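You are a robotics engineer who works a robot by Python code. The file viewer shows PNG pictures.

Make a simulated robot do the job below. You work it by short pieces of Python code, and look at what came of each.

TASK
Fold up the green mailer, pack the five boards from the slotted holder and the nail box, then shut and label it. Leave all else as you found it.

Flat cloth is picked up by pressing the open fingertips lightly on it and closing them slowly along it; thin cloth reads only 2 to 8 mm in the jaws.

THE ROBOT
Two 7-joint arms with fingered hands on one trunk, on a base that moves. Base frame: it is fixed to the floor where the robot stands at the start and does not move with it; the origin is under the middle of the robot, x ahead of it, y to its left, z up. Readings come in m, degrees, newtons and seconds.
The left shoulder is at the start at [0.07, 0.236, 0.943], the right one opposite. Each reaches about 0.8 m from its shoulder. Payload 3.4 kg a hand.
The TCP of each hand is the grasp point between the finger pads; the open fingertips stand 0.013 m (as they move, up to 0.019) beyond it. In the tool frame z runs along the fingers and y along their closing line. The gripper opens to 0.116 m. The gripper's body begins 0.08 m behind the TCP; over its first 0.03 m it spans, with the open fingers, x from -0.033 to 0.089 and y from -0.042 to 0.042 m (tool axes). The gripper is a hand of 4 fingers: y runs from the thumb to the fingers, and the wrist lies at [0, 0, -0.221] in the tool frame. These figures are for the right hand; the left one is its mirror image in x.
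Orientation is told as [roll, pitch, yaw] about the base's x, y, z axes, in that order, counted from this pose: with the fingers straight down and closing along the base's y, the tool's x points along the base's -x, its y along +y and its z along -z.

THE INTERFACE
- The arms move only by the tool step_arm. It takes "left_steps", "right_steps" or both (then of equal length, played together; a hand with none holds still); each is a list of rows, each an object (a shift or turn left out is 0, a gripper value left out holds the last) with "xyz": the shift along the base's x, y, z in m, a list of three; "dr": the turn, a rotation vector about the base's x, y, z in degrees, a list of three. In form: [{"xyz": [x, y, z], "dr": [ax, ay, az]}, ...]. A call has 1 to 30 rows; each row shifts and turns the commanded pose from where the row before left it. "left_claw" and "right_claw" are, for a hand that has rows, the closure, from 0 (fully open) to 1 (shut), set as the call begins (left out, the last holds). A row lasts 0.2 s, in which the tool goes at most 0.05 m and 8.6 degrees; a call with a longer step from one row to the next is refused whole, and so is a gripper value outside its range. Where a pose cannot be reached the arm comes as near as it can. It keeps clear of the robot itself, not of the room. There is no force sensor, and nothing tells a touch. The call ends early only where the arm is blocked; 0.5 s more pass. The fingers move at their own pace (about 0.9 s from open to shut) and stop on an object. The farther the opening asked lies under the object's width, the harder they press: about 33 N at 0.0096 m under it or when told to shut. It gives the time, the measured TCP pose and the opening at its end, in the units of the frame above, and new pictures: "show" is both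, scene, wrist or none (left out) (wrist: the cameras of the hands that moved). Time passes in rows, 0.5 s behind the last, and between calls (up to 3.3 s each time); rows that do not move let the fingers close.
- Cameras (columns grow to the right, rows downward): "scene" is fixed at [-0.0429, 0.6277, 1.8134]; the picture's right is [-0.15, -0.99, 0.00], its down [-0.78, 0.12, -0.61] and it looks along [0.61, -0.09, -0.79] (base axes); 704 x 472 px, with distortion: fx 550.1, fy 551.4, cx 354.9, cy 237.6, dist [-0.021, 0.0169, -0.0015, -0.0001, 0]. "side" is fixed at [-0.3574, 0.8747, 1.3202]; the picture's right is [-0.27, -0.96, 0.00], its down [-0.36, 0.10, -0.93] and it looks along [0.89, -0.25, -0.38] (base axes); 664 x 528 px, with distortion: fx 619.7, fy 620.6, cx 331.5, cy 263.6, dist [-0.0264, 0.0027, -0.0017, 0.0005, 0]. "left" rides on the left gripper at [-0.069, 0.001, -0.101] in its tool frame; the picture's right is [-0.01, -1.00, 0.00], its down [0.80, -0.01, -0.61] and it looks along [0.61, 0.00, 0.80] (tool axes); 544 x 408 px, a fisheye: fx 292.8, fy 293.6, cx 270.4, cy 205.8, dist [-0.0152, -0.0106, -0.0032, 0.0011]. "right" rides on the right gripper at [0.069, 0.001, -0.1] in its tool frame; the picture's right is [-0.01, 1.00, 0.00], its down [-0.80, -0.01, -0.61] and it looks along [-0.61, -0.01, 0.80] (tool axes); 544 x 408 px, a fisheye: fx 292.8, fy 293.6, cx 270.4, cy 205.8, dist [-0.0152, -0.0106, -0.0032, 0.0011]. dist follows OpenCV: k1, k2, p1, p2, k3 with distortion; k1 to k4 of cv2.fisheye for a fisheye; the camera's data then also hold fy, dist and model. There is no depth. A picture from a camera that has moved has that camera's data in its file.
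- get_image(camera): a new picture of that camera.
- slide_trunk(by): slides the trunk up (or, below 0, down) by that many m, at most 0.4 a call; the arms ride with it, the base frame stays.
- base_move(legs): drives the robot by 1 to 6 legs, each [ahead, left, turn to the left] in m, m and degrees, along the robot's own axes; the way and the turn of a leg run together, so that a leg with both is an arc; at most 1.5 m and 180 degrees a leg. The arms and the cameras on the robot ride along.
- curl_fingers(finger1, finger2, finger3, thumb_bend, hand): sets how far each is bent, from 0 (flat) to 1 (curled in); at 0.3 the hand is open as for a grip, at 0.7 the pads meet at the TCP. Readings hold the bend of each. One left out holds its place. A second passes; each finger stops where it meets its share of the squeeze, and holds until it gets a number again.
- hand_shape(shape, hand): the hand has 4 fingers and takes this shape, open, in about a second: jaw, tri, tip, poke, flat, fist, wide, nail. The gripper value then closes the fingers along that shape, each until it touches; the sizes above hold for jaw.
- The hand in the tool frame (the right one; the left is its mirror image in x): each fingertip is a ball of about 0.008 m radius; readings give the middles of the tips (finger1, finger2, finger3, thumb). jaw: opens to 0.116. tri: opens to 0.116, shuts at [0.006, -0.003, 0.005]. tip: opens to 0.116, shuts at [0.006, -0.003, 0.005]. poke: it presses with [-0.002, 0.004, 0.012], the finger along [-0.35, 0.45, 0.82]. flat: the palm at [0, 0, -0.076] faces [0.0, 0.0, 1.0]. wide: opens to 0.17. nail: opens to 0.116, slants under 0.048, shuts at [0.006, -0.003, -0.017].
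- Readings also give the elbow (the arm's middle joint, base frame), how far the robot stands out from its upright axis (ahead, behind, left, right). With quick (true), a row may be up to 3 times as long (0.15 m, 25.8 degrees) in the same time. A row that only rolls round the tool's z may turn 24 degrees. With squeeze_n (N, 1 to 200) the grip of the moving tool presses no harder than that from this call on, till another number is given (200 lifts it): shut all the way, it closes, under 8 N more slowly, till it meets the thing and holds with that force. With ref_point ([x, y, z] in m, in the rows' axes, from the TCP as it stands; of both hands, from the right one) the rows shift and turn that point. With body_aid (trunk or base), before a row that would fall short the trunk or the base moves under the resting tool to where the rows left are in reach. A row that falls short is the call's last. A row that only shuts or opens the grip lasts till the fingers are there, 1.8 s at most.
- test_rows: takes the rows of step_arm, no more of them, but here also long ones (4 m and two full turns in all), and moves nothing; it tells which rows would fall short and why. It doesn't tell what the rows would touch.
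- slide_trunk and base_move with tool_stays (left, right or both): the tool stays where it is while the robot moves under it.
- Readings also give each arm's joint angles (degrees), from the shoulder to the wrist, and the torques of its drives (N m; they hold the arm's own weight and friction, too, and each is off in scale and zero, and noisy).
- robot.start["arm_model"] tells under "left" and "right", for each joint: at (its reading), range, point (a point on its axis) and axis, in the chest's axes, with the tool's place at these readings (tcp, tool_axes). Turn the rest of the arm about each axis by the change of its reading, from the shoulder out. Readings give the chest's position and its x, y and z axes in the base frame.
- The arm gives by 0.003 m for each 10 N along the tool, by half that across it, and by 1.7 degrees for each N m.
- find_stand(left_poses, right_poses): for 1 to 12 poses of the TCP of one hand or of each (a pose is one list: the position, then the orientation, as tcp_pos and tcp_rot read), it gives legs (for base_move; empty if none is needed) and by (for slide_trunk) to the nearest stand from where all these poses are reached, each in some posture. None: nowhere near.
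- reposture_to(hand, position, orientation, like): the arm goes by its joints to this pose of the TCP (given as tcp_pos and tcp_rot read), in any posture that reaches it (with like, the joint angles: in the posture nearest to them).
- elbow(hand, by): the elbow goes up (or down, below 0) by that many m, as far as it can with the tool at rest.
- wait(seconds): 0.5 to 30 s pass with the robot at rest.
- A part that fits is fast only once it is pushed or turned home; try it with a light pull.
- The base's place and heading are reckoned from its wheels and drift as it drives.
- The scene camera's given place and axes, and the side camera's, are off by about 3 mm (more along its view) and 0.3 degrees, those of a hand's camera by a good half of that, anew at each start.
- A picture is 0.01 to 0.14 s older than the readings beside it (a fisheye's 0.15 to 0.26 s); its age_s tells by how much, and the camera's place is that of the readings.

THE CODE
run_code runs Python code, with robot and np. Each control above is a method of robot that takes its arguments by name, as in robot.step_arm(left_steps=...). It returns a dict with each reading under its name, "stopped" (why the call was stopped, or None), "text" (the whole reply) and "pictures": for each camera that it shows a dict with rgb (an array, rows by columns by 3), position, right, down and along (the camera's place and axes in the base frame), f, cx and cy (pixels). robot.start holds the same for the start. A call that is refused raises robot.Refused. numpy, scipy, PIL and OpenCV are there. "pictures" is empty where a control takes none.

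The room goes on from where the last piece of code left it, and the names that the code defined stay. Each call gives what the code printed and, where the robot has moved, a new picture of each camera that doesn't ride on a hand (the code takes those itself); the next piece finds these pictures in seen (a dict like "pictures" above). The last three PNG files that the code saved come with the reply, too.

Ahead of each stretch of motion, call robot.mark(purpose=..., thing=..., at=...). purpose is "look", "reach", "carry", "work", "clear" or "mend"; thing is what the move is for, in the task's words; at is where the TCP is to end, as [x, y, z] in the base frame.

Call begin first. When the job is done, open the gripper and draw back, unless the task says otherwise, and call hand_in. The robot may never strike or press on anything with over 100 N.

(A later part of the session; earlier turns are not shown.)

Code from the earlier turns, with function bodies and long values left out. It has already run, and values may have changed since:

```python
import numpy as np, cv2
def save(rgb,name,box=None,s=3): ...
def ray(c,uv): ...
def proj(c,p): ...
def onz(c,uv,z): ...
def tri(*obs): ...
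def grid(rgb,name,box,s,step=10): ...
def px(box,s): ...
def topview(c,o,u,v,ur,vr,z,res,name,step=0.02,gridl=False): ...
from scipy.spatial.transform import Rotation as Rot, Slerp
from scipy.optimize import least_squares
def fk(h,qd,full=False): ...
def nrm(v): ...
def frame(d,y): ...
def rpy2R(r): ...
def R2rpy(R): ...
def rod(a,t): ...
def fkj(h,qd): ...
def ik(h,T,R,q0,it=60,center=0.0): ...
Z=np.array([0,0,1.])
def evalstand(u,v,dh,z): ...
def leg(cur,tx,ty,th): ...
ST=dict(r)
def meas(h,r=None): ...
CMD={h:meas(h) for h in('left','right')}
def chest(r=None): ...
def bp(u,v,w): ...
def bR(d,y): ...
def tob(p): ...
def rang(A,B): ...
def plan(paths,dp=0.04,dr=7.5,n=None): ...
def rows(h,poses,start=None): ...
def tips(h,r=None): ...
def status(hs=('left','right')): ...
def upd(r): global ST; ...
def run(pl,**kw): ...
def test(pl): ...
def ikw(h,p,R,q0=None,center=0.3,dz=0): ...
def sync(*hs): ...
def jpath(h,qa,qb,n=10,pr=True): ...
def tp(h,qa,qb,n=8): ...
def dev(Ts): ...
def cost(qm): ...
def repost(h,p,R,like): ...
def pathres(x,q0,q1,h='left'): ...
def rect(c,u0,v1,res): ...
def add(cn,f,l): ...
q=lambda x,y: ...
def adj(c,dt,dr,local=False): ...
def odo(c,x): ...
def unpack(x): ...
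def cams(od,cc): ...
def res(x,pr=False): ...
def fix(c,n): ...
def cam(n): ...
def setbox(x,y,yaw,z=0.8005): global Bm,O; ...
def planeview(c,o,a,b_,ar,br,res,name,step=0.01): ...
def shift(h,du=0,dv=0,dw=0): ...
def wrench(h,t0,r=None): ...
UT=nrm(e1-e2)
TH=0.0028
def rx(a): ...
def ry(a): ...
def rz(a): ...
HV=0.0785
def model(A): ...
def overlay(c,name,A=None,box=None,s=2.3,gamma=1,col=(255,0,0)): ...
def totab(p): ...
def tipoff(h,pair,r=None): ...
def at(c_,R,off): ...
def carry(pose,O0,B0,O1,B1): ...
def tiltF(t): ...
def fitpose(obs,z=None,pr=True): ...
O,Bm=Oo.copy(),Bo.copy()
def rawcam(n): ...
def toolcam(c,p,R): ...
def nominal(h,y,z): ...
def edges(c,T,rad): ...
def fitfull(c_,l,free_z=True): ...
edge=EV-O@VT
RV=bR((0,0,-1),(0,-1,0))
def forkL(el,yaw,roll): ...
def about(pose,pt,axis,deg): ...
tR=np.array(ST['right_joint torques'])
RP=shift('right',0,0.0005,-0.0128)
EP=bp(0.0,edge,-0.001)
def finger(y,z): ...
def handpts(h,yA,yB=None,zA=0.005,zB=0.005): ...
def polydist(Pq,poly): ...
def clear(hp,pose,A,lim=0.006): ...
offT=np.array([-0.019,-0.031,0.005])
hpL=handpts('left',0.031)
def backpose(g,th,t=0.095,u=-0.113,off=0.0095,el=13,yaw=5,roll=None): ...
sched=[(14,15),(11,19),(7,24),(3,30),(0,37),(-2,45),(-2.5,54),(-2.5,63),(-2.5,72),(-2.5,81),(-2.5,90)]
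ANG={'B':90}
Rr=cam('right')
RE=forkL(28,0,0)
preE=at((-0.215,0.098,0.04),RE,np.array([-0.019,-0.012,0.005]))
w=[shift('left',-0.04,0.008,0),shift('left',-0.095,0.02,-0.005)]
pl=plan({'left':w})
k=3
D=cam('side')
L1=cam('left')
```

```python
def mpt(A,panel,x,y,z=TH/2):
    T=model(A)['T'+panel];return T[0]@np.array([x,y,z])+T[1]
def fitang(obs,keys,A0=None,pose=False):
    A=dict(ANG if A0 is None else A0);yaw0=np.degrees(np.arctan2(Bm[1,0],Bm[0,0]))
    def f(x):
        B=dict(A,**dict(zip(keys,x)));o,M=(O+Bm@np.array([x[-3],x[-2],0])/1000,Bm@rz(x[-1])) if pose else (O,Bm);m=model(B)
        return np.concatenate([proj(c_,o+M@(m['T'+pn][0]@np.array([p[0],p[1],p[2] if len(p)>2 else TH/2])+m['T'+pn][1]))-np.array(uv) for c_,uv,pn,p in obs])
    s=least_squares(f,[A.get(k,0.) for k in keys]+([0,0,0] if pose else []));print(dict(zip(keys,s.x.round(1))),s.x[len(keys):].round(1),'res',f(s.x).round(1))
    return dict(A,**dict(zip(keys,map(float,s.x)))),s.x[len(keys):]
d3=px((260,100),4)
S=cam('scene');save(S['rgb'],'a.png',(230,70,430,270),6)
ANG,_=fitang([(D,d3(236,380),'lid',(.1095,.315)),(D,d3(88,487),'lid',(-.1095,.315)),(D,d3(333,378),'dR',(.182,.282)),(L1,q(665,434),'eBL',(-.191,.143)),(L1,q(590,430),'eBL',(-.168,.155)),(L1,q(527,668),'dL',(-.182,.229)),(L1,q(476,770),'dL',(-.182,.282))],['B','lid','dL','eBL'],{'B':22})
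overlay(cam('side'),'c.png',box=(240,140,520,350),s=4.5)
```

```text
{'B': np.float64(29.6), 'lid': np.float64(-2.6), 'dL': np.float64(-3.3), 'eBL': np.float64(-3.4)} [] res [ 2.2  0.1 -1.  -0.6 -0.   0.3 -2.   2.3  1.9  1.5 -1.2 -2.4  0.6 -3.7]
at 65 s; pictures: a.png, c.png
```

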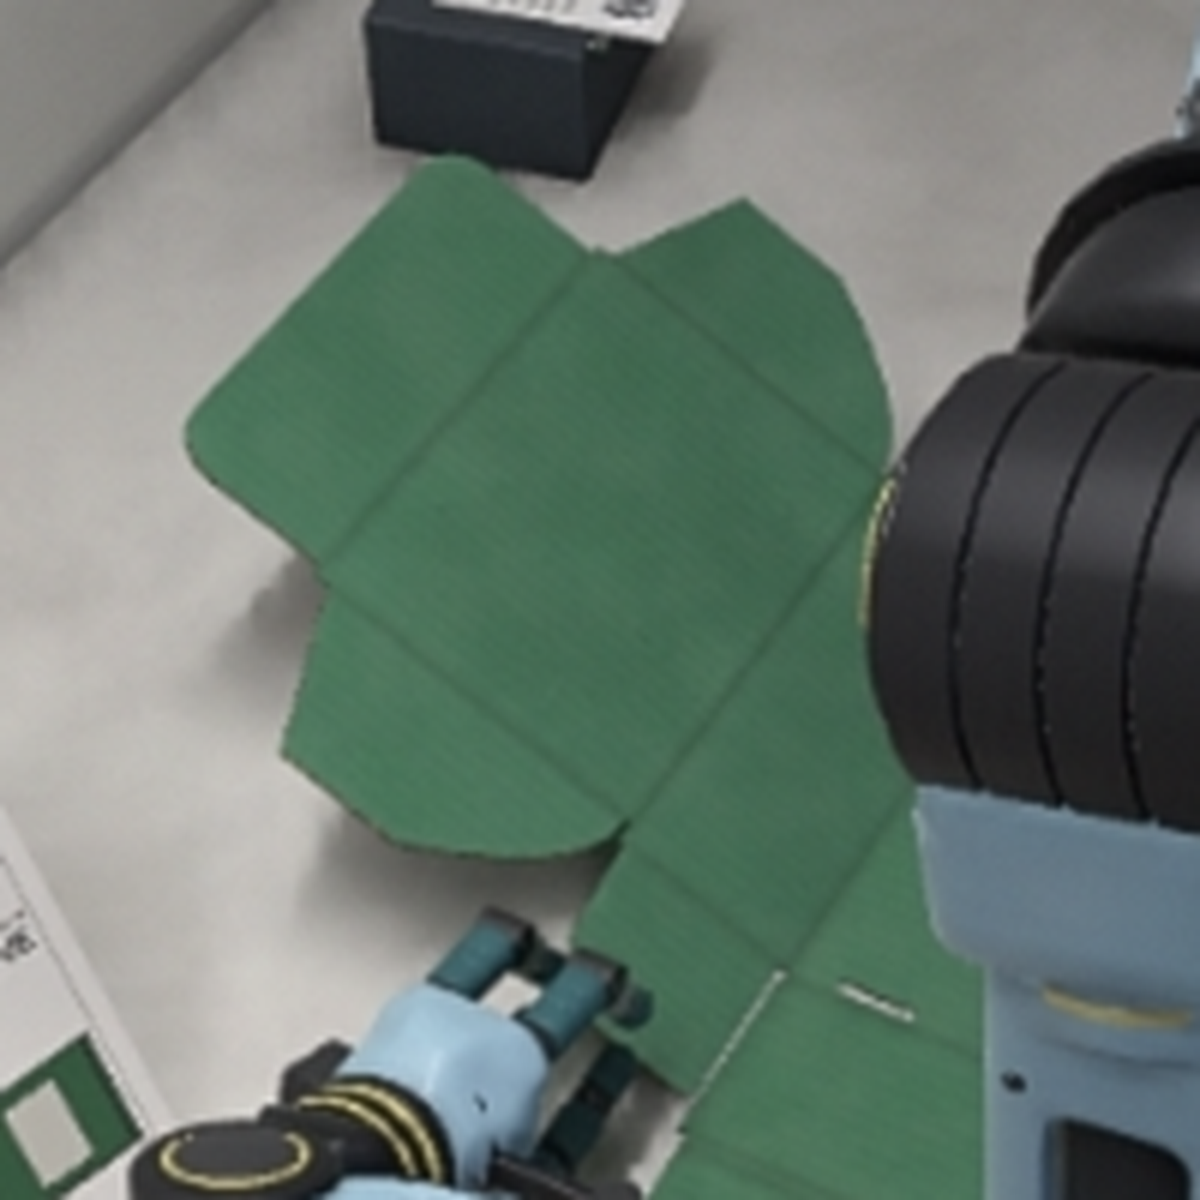

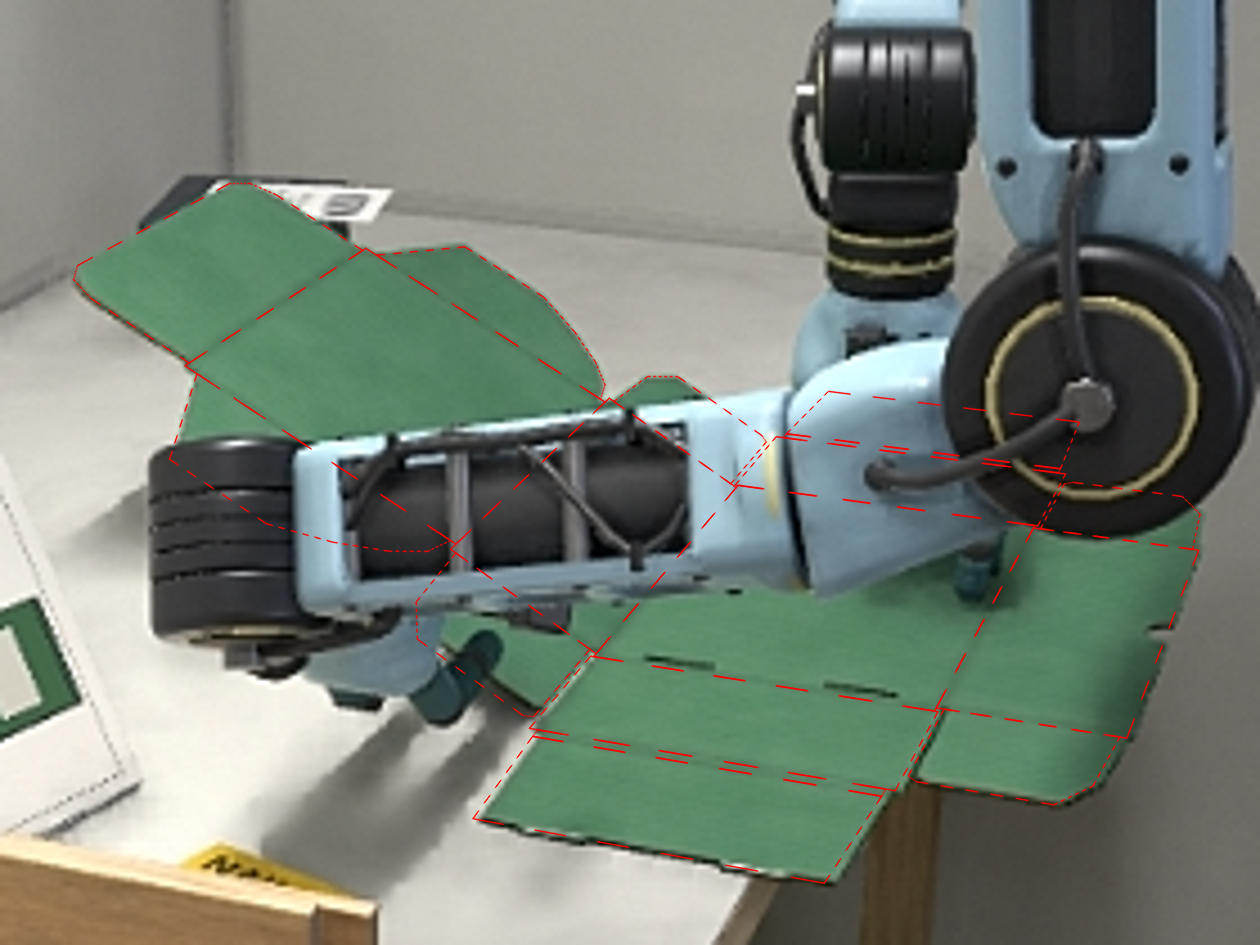

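```python
offF=np.array([0.019,-0.031,0.005])
def frontpose(th,t=None,u=-0.110,off=0.0095,el=None,yaw=None,roll=0):
    t=np.interp(th,[0,45],[0.052,0.066]) if t is None else t
    el=np.interp(th,[0,40,110,160],[10,12,20,34]) if el is None else el
    yaw=np.interp(th,[0,45,100,150],[10,20,20,8]) if yaw is None else yaw
    c_=np.array([0,-HV,TH/2])+rx(-th)@np.array([u,-t,-off]);return at(c_,forkL(el,yaw,roll),offF)
hpL=handpts('left',0.031);RHold=(bp(0.02,0.058,0.0115),RV);hpR=handpts('right',0.010)
for th in(0,15,30,45,60,75,90,105,120,135,150,165):
    p=frontpose(th);print(th,totab(p[0]).round(3),clear(hpL,p,{'F':th,'B':30}),'|',clear(hpR,RHold,{'F':th,'B':30}),ikw('left',*p,center=0)[0].round(0))
pre=frontpose(0,u=-0.21,off=0.02)
wl=[shift('left',-0.02,-0.04,0.015),(bp(-0.24,-0.06,0.065),forkL(20,5,0)),(pre[0]+Bm@np.array([-0.02,0,0.03]),pre[1]),pre,frontpose(0,off=0.016)]
pl=plan({'left':wl})
for p in pl['left']:print(clear(hpL,p,{'B':30}),end=' | ')
test({'left':pl['left']+[frontpose(th) for th in range(10,166,12)]})
```

```text
0 [0.311 0.609 0.824] F/f3tip 0, eFL/f3prox -10 | base/f1tip -4, B/thtip 2, table/f1tip -1 [ -52.   -8.    1.   85.   84.  -77. -147.]
15 [0.313 0.604 0.839] F/f3tip 0, eFL/f3prox -7 | base/f1tip -4, B/thtip 2, table/f1tip -1 [ -57.  -10.    1.   90.   85.  -76. -147.]
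30 [0.314 0.604 0.856] F/f3tip 0, eFL/f3tip 2 | base/f1tip -4, B/thtip 2, table/f1tip -1 [ -62.  -12.    1.   95.   85.  -74. -147.]
45 [0.316 0.609 0.873] F/f3tip 0, eFL/f3tip 2 | base/f1tip -4, B/thtip 2, table/f1tip -1 [ -66.  -14.    1.  100.   86.  -72. -146.]
60 [0.317 0.621 0.886] F/f3tip 0, eFL/f3tip 2 | base/f1tip -4, B/thtip 2, table/f1tip -1 [ -66.  -11.   -3.  106.   85.  -68. -142.]
75 [0.318 0.637 0.894] F/f3tip 0, eFL/f3tip 2 | base/f1tip -4, B/thtip 2, table/f1tip -1 [ -66.   -7.   -7.  111.   85.  -61. -136.]
90 [0.319 0.654 0.899] F/f3tip 0, eFL/f3tip 2 | base/f1tip -4, B/thtip 2, table/f1tip -1 [ -66.   -5.   -9.  114.   81.  -58. -131.]
105 [0.32  0.671 0.899] F/f3tip 0, eFL/f3tip 2 | base/f1tip -4, B/thtip 2, table/f1tip -1 [ -66.  -10.   -7.  116.   74.  -62. -126.]
120 [0.321 0.688 0.894] F/f3tip 0, eFL/f3dist 2 | base/f1tip -4, B/thtip 2, table/f1tip -1 [ -63.  -11.   -7.  118.   65.  -65. -119.]
135 [0.322 0.703 0.885] F/f3tip 0, eFL/f3dist 1 | base/f1tip -4, B/thtip 2, table/f1tip -1 [ -59.   -9.   -9.  118.   57.  -65. -112.]
150 [0.323 0.715 0.872] F/f3tip 0, eFL/f3dist 1 | base/f1tip -4, B/thtip 2, table/f1tip -1 [ -54.   -8.  -11.  117.   50.  -66. -106.]
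165 [0.325 0.724 0.857] F/f3tip 0, eFL/f3dist 1 | base/f1tip -4, B/thtip 2, table/f1tip -1 [ -51.   -8.  -12.  115.   47.  -65. -103.]
 |  |  |  |  |  |  |  |  |  | eFL/f3prox -10 | left hand would fall short: row 11, 12, 13, 14, 15 (row 11: the arm would meet the robot's body; short by 0.037 m and 0.0 degrees; another posture of the arm reaches the last pose; with body_aid the robot looks for a place from which the rows are in reach)
left fingertips at the last pose, as now bent (base frame): [[0.694, 0.347, 0.876], [0.714, 0.379, 0.876], [0.703, 0.386, 0.856], [0.683, 0.353, 0.856]]
at 65 s; pictures: scene, side
```

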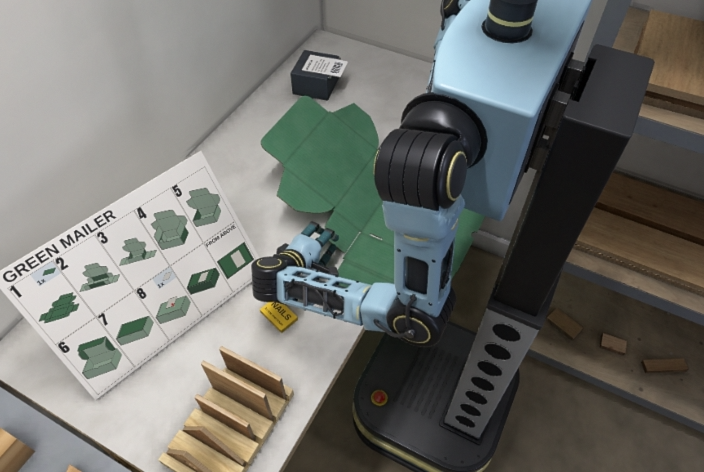

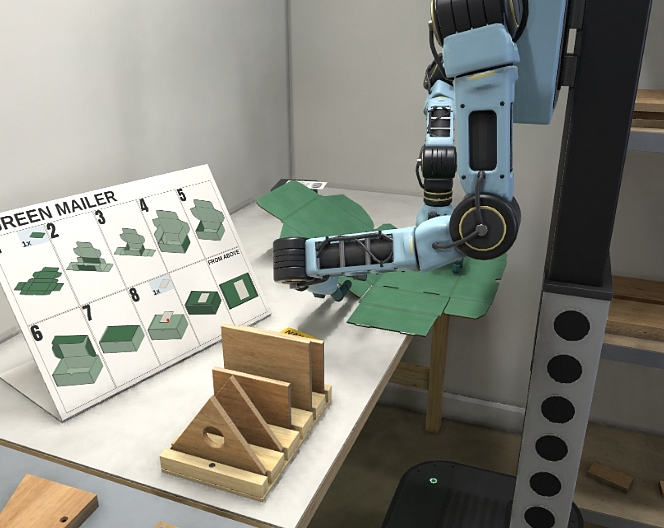

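```python
robot.mark(purpose="reach",thing="green mailer front wall",at=list(map(float,pre[0])))
RHold=(bp(0.02,0.056,0.0115),RV)
r=run({'right':[(bp(0.019,-0.016,0.026),RV),(bp(0.019,0.0,0.036),RV)],'left':[shift('left',-0.008,-0.018,0.008),wl[0]]})
r=upd(robot.base_move(legs=[[-0.08,0,0]],tool_stays='both'));print(r['robot x, y, heading']);status()
pl=plan({'left':wl[1:],'right':[(bp(0.02,0.056,0.03),RV),(bp(0.02,0.056,0.02),RV)]})
test({'left':pl['left']+[frontpose(th) for th in range(10,166,12)]})
```

```text
[0.5252, 0.2048, 52.7]
left tcp [-0.2327  0.0765  0.0676] err mm [ 1.1 -0.5 -0.3] deg 0.2 open 0.0063 bend [0.67, 0.67, 0.67, 0.68] q [  -8    7    4   88   69  -91 -101] elbow [0.02 0.54 1.05]
   tips [[(-222.6), (57.2), (75.2)], [(-222.7), (95.1), (76.3)], [(-232.7), (95.2), (54.9)], [(-234.1), (57.7), (54.3)]]
right tcp [0.0197 0.0008 0.0365] err mm [0.7 0.8 0.5] deg 0.2 open 0.0812 bend [0.42, 0.42, 0.41, 0.43] q [  61   46 -115  119   46  -64  -90] elbow [0.7  0.73 1.21]
   tips [[(38.6), (-49.3), (31.3)], [(0.3), (-48.0), (32.7)], [(1.6), (50.8), (31.3)], [(38.8), (49.2), (32.7)]]
every row is in reach
left fingertips at the last pose, as now bent (base frame): [[0.695, 0.346, 0.876], [0.715, 0.379, 0.876], [0.704, 0.386, 0.856], [0.684, 0.353, 0.856]]
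at 69 s; pictures: scene, side
```

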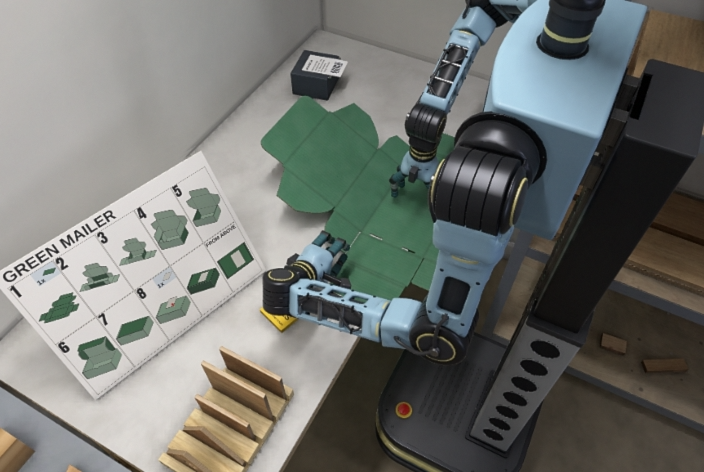

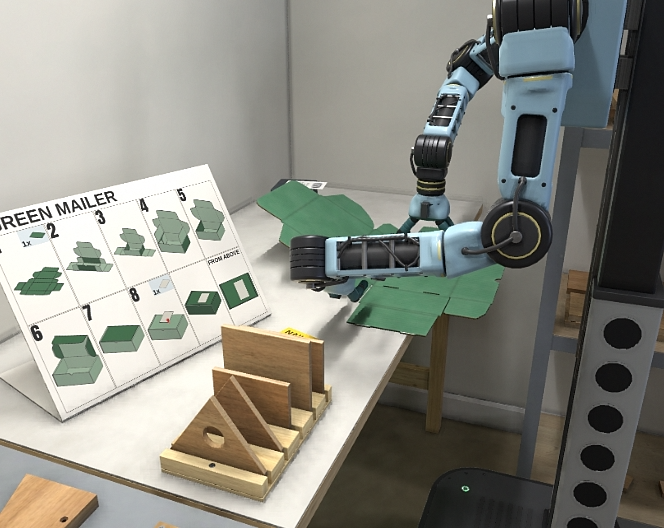

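```python
pl=plan({'left':wl[1:-1],'right':[(bp(0.02,0.03,0.034),RV),(bp(0.02,0.056,0.028),RV),(bp(0.02,0.056,0.0115),RV)]})
r=run(pl,left_claw=0.6,right_claw=0.97);status();print(wrench('right',tR))
L1=cam('left');overlay(L1,'a.png');Rr=cam('right');overlay(Rr,'b.png')
```

```text
left tcp [-0.2062 -0.1538  0.0142] err mm [ 0.  -4.7  1.4] deg 0.3 open 0.0451 bend [0.54, 0.54, 0.54, 0.54] q [ -40   -2   12   82   86  -89 -138] elbow [0.06 0.39 1.1 ]
   tips [[(-192.7), (-170.5), (42.9)], [(-199.2), (-133.0), (43.5)], [(-210.5), (-135.3), (-17.1)], [(-202.6), (-172.9), (-17.5)]]
right tcp [0.0203 0.0563 0.0165] err mm [0.3 0.3 5. ] deg 0.1 open 0.029 bend [0.57, 0.61, 0.58, 0.62] q [  62   41 -113  106   53  -60  -99] elbow [0.69 0.75 1.2 ]
   tips [[(38.9), (29.1), (11.5)], [(0.8), (34.7), (11.1)], [(2.1), (82.5), (12.3)], [(39.9), (76.3), (11.2)]]
[-1.4  5.4 -8.9]
at 71 s; pictures: scene, side, a.png, b.png
```

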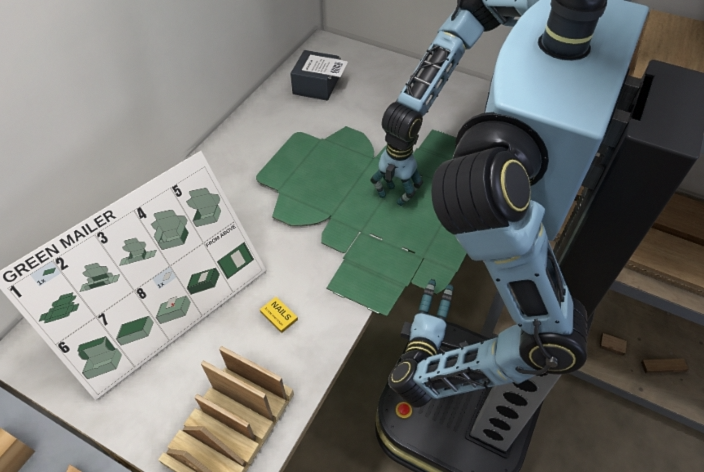

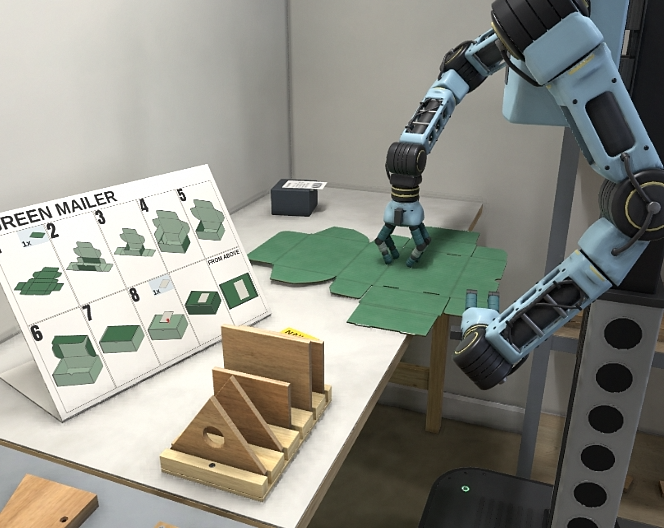

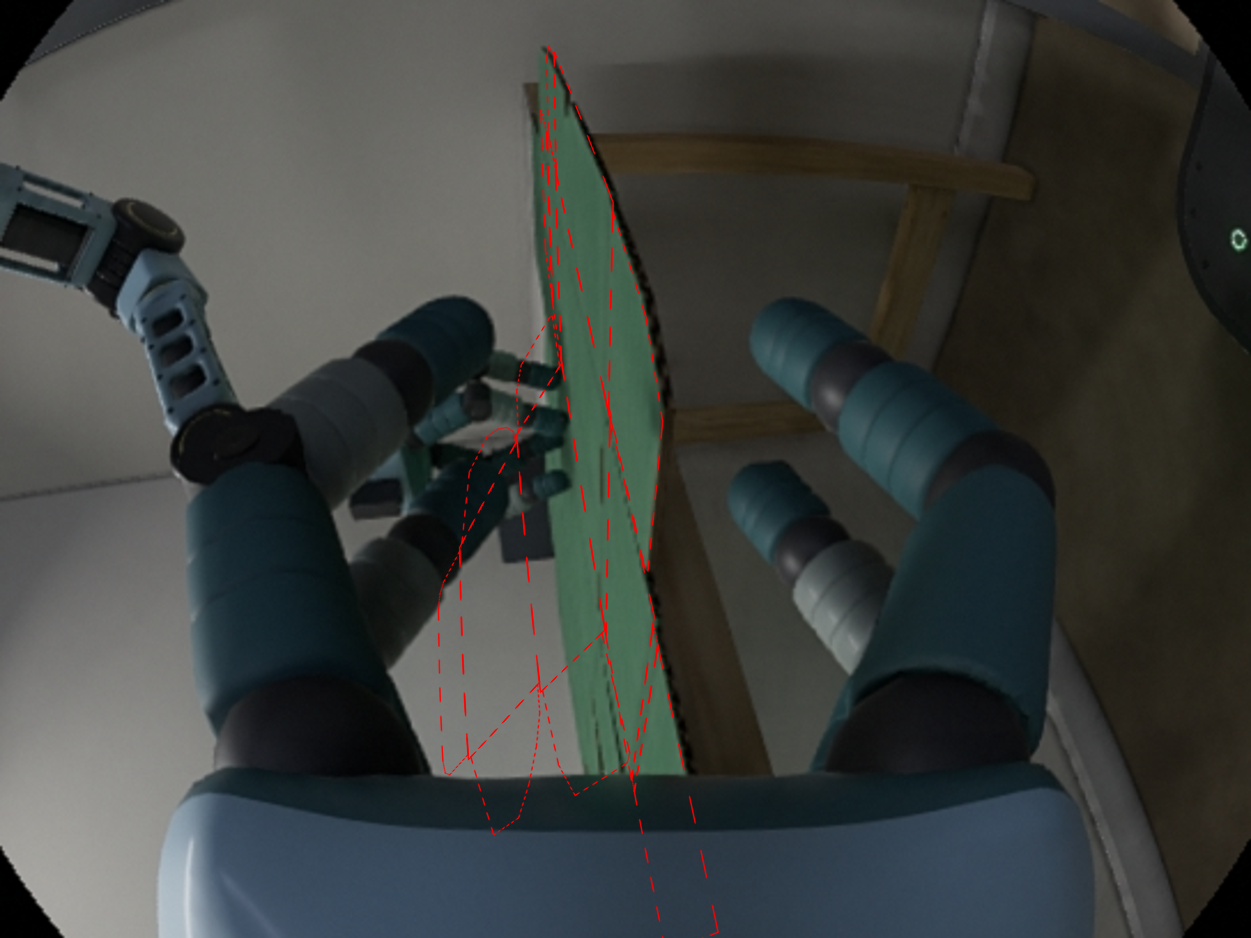

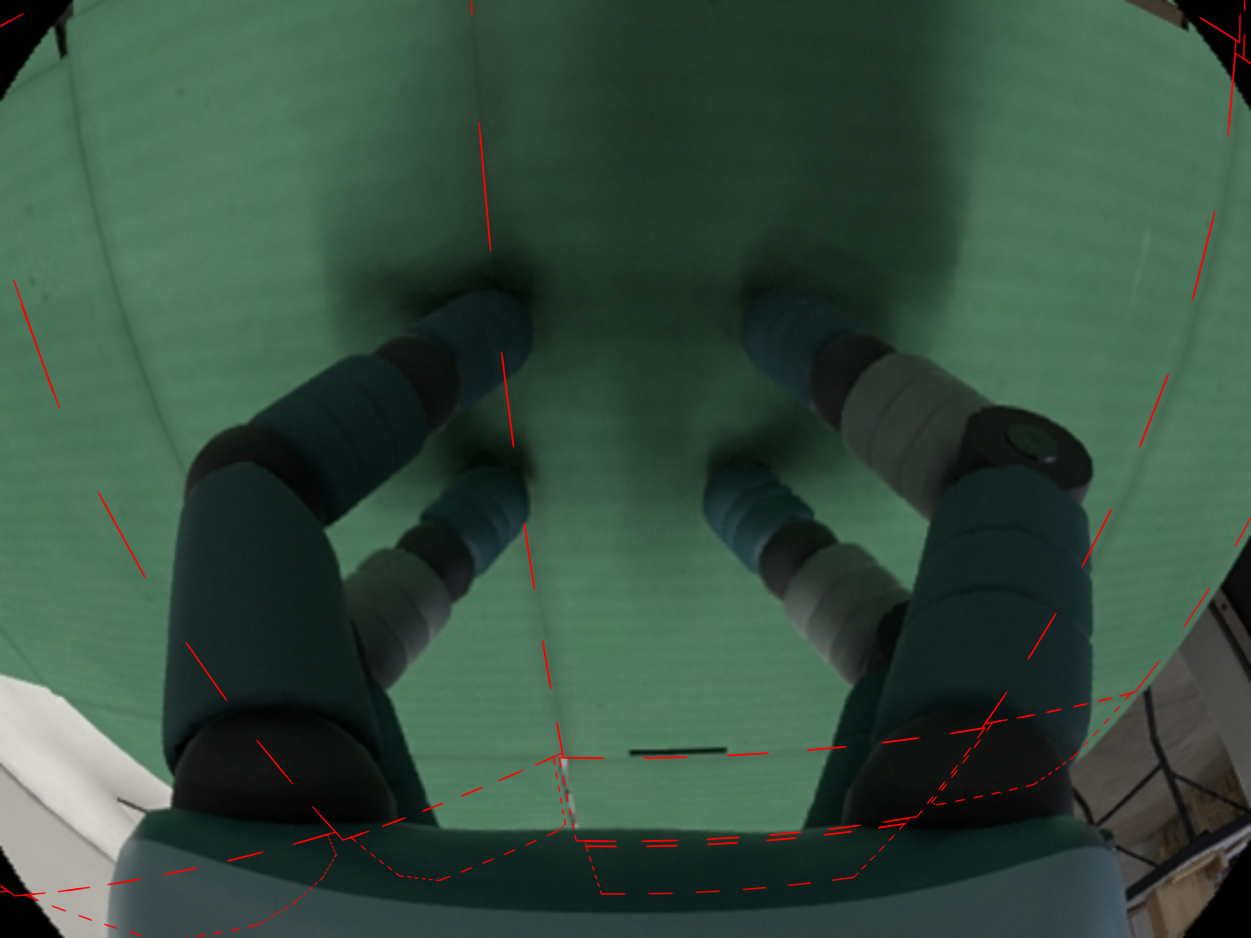

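```python
robot.mark(purpose="mend",thing="green mailer floor (hold it down)",at=list(map(float,bp(0.02,0.05,0.0125))))
r=run({'right':[(bp(0.02,0.052,0.021),RV),(bp(0.02,0.049,0.021),RV)]},right_claw=0.95);status(['right'])
r=run({'right':[(bp(0.02,0.051,0.0125),RV)]});status(['right'])
sync('left')
S=cam('scene');overlay(S,'a.png',box=(230,70,480,330),s=4.5);overlay(cam('side'),'c.png',box=(240,140,520,350),s=4.5)
```

```text
right tcp [0.0204 0.0504 0.0217] err mm [0.4 1.4 0.7] deg 0.2 open 0.0066 bend [0.71, 0.72, 0.72, 0.78] q [  62   42 -113  108   52  -60  -98] elbow [0.69 0.75 1.21]
   tips [[(39.7), (41.8), (20.9)], [(1.5), (44.7), (20.2)], [(1.8), (55.2), (19.8)], [(39.6), (54.5), (20.5)]]
right tcp [0.0199 0.0523 0.0161] err mm [-0.1  1.3  3.6] deg 0.1 open 0.0066 bend [0.68, 0.69, 0.69, 0.68] q [  61   42 -113  107   53  -60  -98] elbow [0.69 0.74 1.21]
   tips [[(39.0), (41.9), (12.5)], [(0.9), (42.3), (12.3)], [(0.7), (62.8), (12.4)], [(39.1), (62.1), (12.0)]]
at 73 s; pictures: scene, side, a.png, c.png
```

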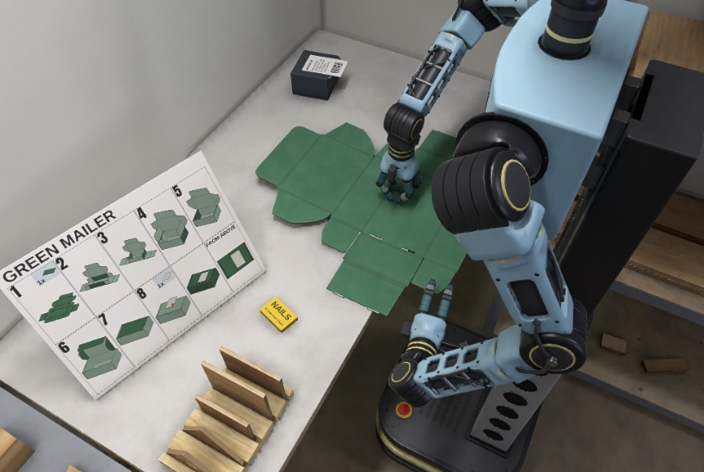

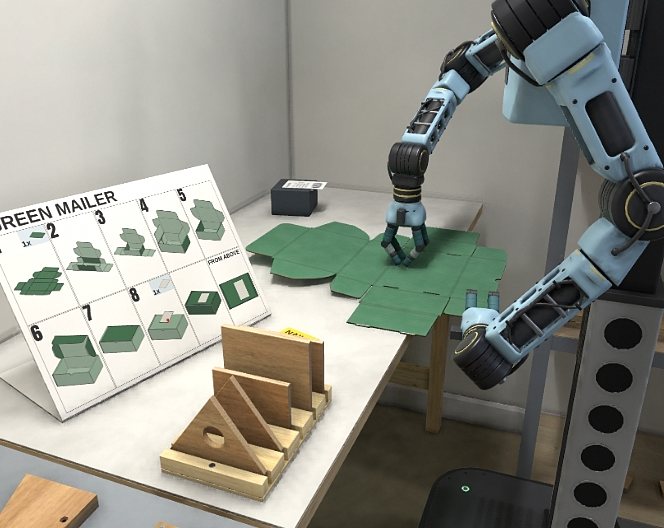

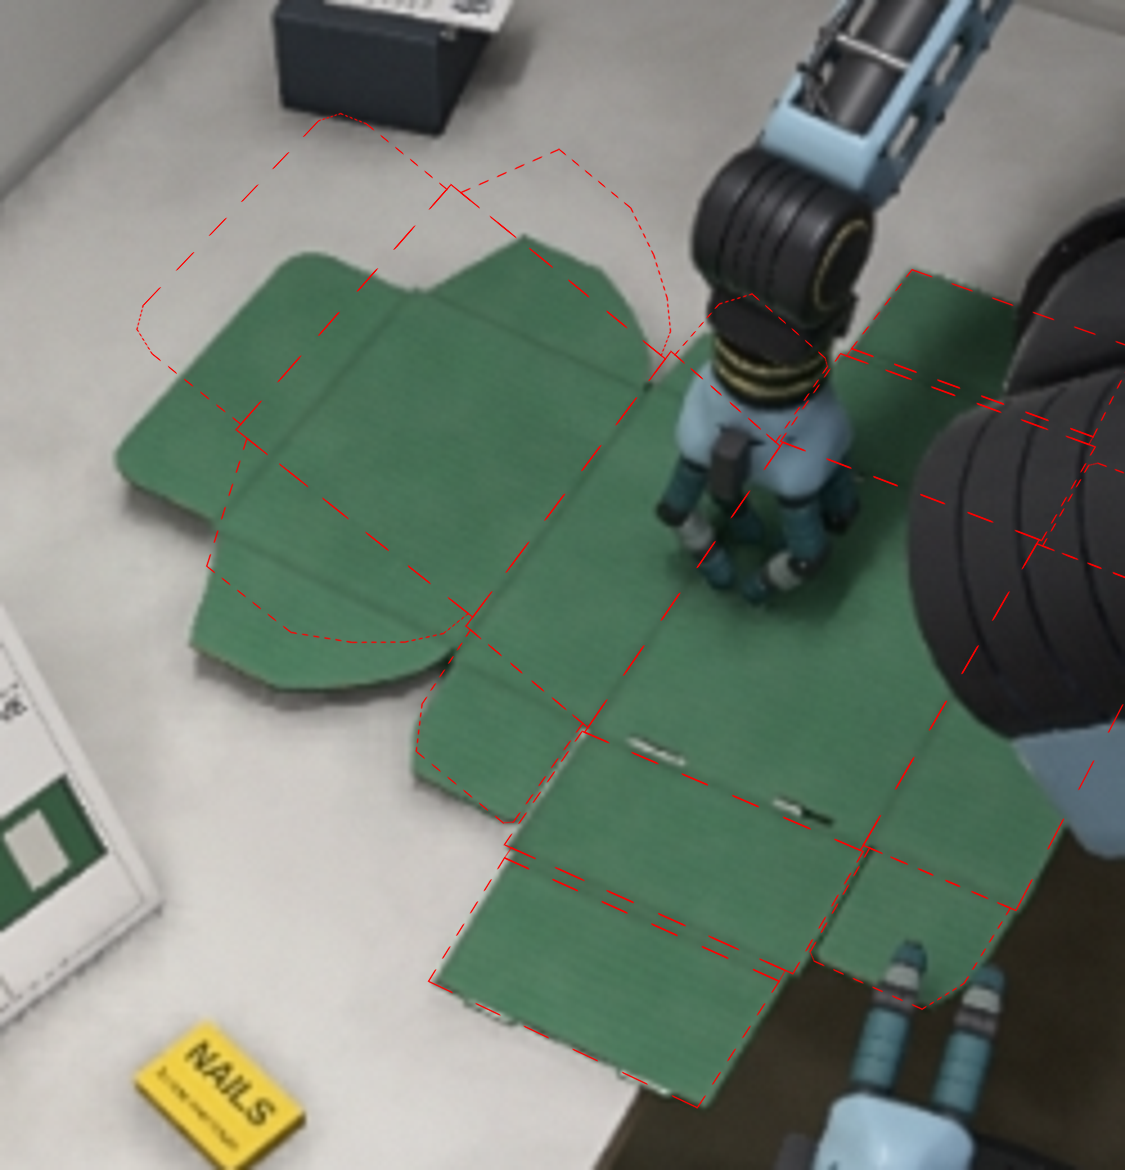

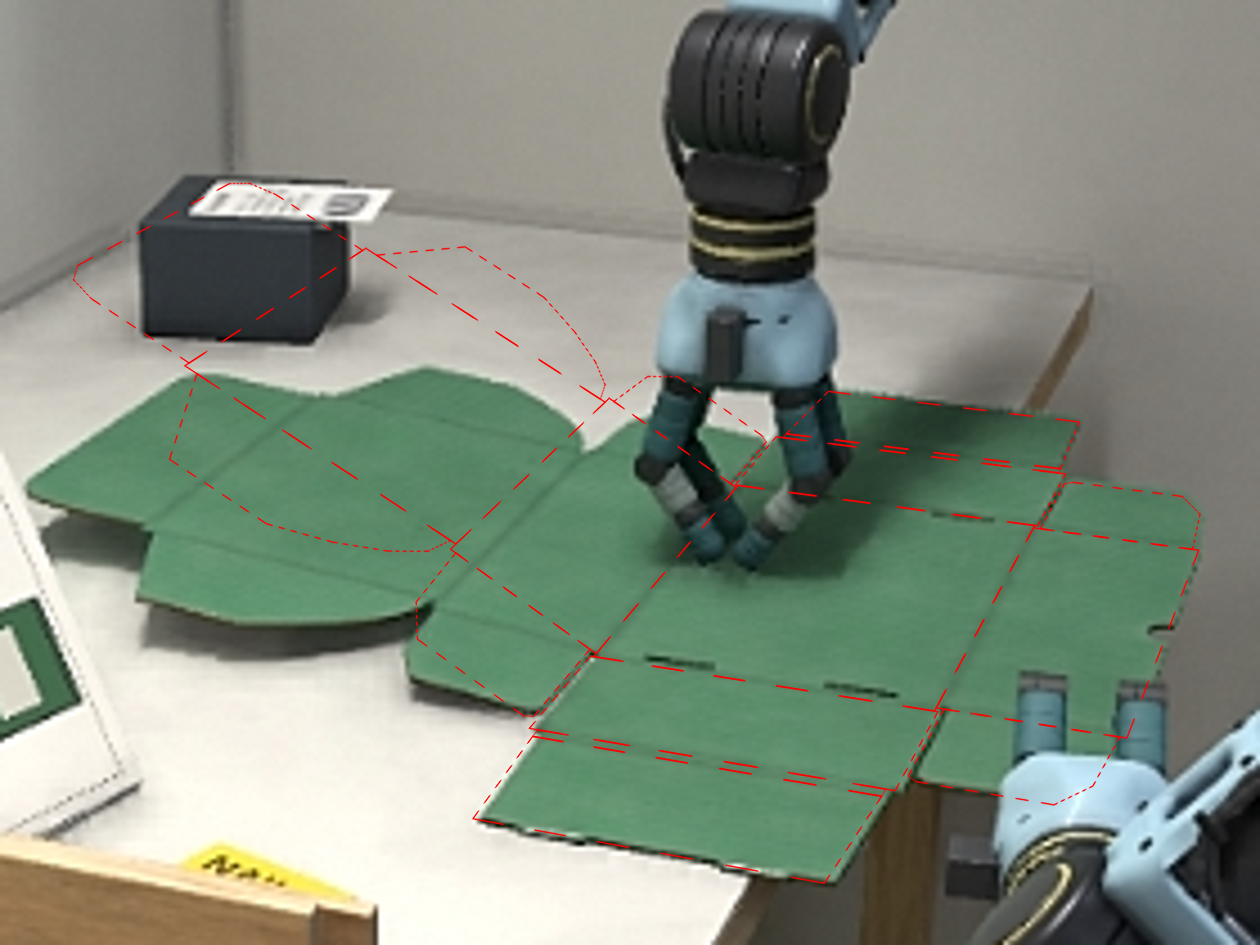

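```python
ANG={'B':5}
w=[frontpose(0,u=-0.16,off=0.02),frontpose(0,off=0.018)]
pl=plan({'left':w},dp=0.03)
robot.mark(purpose="work",thing="green mailer front wall",at=list(map(float,frontpose(165)[0])))
pl['left']+=[frontpose(th) for th in(3,14,28,42,56,70,84,98,112,126,140,153,163,168)]
r=run(pl);status()
ANG['F']=168
overlay(cam('side'),'c.png',box=(300,140,560,380),s=4.5);overlay(cam('right'),'b.png');overlay(cam('left'),'a.png')
```

```text
left tcp [-0.1011 -0.035   0.0489] err mm [-6.8 -2.1 -4. ] deg 1.5 open 0.0469 bend [0.54, 0.54, 0.52, 0.54] q [-35  -6 -11 108  48 -68 -93] elbow [0.09 0.42 1.08]
   tips [[(-77.3), (-49.7), (71.2)], [(-82.9), (-12.1), (70.9)], [(-118.8), (-19.2), (17.7)], [(-111.1), (-57.0), (20.0)]]
right tcp [0.0183 0.0589 0.0242] err mm [-1.7  7.9 11.7] deg 0.8 open 0.006 bend [0.67, 0.68, 0.69, 0.68] q [  62   42 -112  108   53  -60  -99] elbow [0.69 0.74 1.21]
   tips [[(37.3), (46.5), (18.5)], [(-0.8), (48.2), (19.7)], [(-0.8), (69.6), (20.7)], [(37.6), (69.7), (18.8)]]
at 77 s; pictures: scene, side, c.png, b.png, a.png
```

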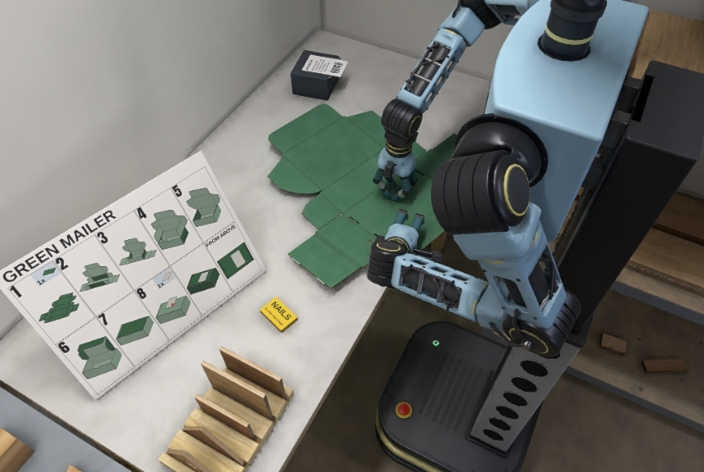

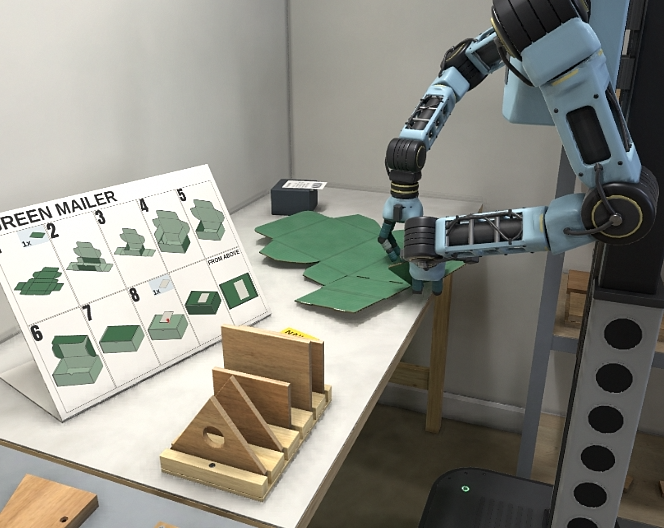

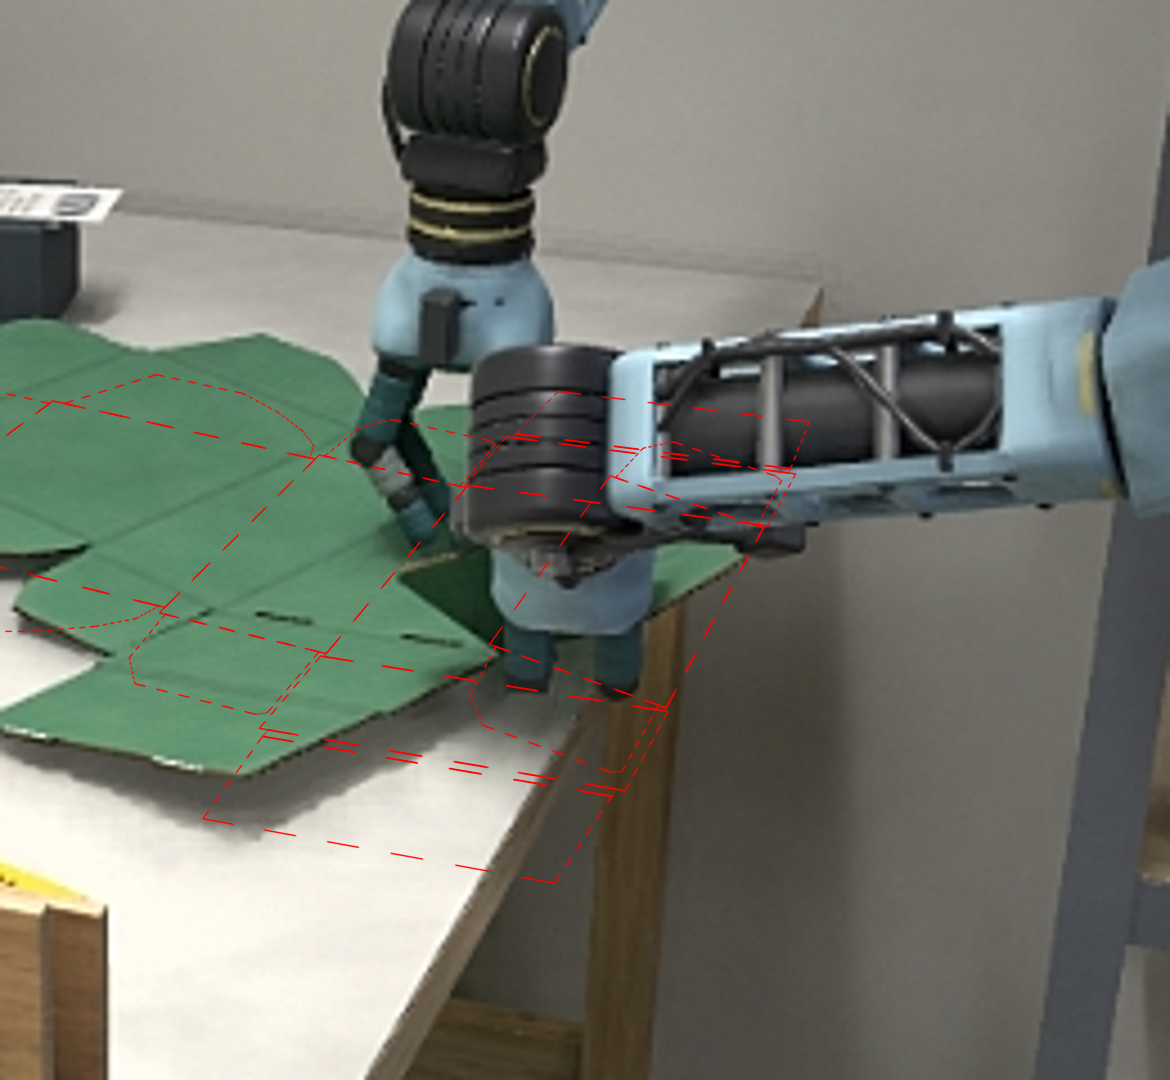

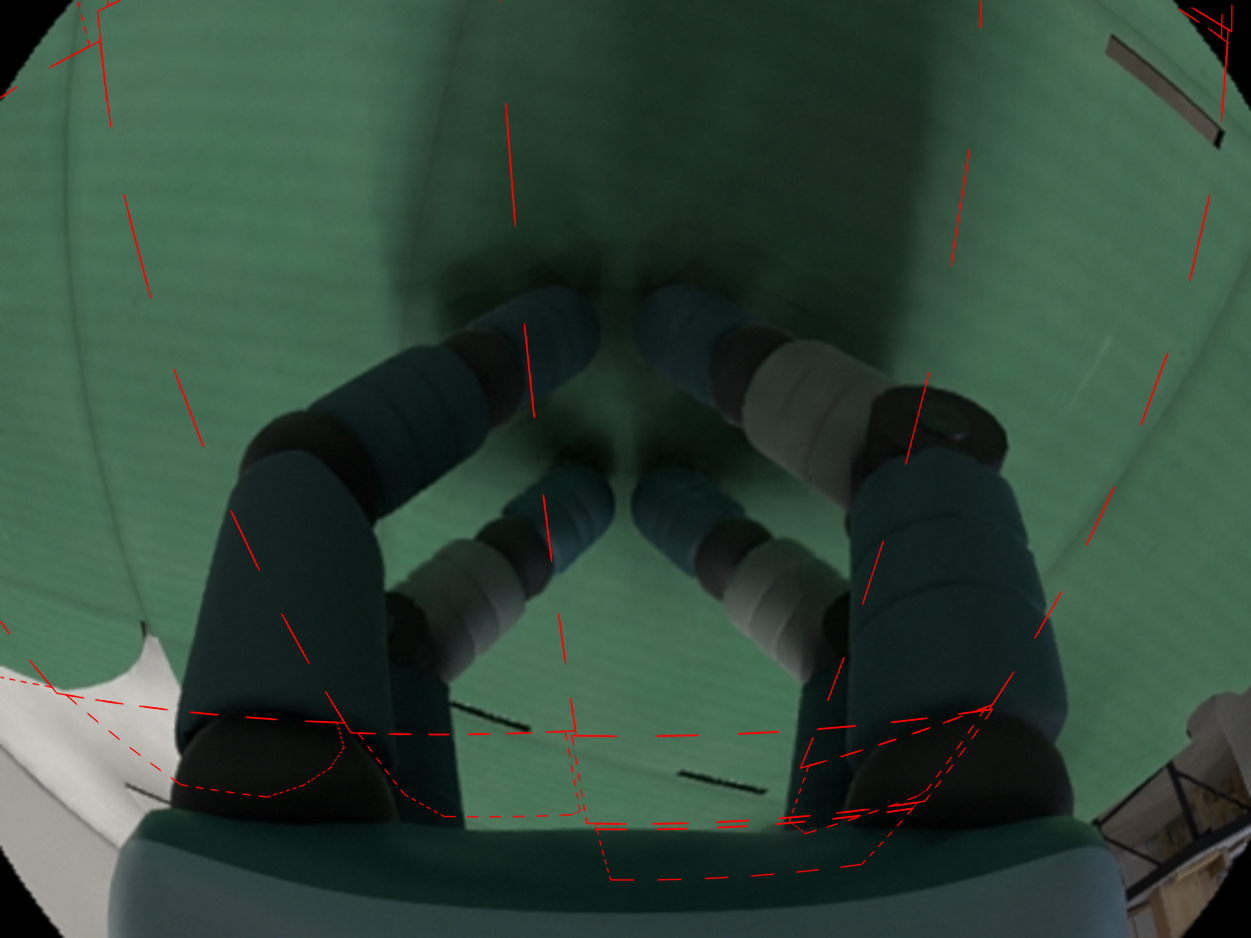

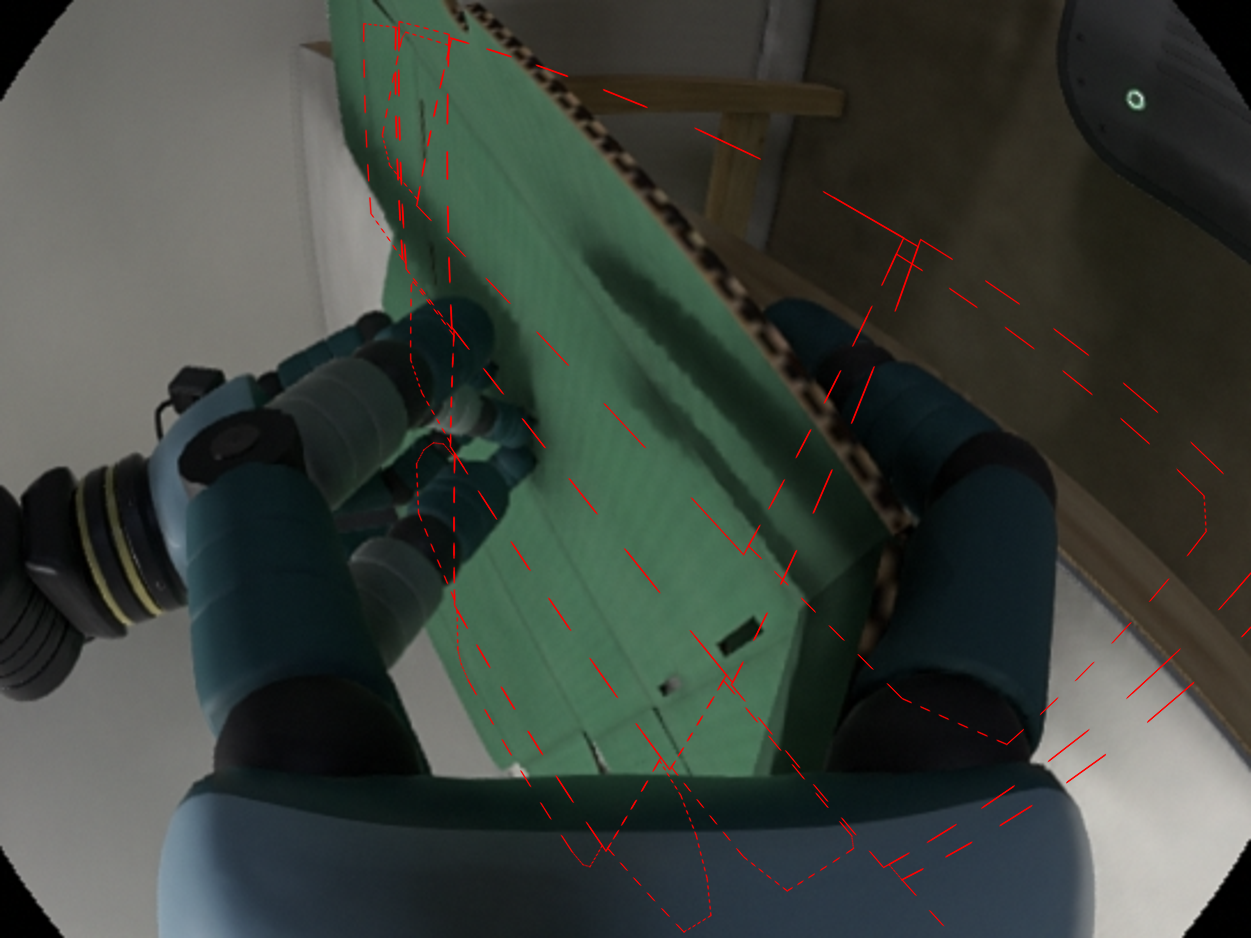

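```python
print(wrench('right',tR),ST['left_joint torques'])
robot.mark(purpose="mend",thing="green mailer",at=list(map(float,bp(0.02,0.055,0.028))))
r=run({'right':[shift('right',0,0.002,0.008),shift('right',0,0.004,0.016)]});status()
S=cam('scene');D=cam('side');L1=cam('left')
save(S['rgb'],'a.png',(250,80,490,320),5);save(D['rgb'],'c.png',(240,160,500,340),5);save(L1['rgb'],'b.png',None,2.3)
```

```text
[ -9.6 -13.6 -40.2] [10.02, -11.41, -6.47, 11.68, 4.33, 2.72, -0.52]
left tcp [-0.0968 -0.0302  0.0511] err mm [-2.5  2.7 -1.8] deg 0.7 open 0.044 bend [0.54, 0.54, 0.56, 0.54] q [-34  -6 -12 108  47 -68 -93] elbow [0.09 0.42 1.08]
   tips [[(-73.1), (-45.4), (73.2)], [(-78.3), (-7.7), (73.2)], [(-110.9), (-13.2), (25.7)], [(-107.3), (-51.4), (22.7)]]
right tcp [0.0205 0.058  0.0326] err mm [0.5 3.  4.1] deg 0.6 open 0.0073 bend [0.54, 0.59, 0.68, 0.68] q [  63   43 -112  109   55  -61 -100] elbow [0.69 0.75 1.22]
   tips [[(39.3), (27.9), (22.8)], [(1.5), (34.2), (24.0)], [(2.0), (68.8), (28.8)], [(39.8), (68.8), (27.0)]]
at 78 s; pictures: scene, side, a.png, c.png, b.png
```

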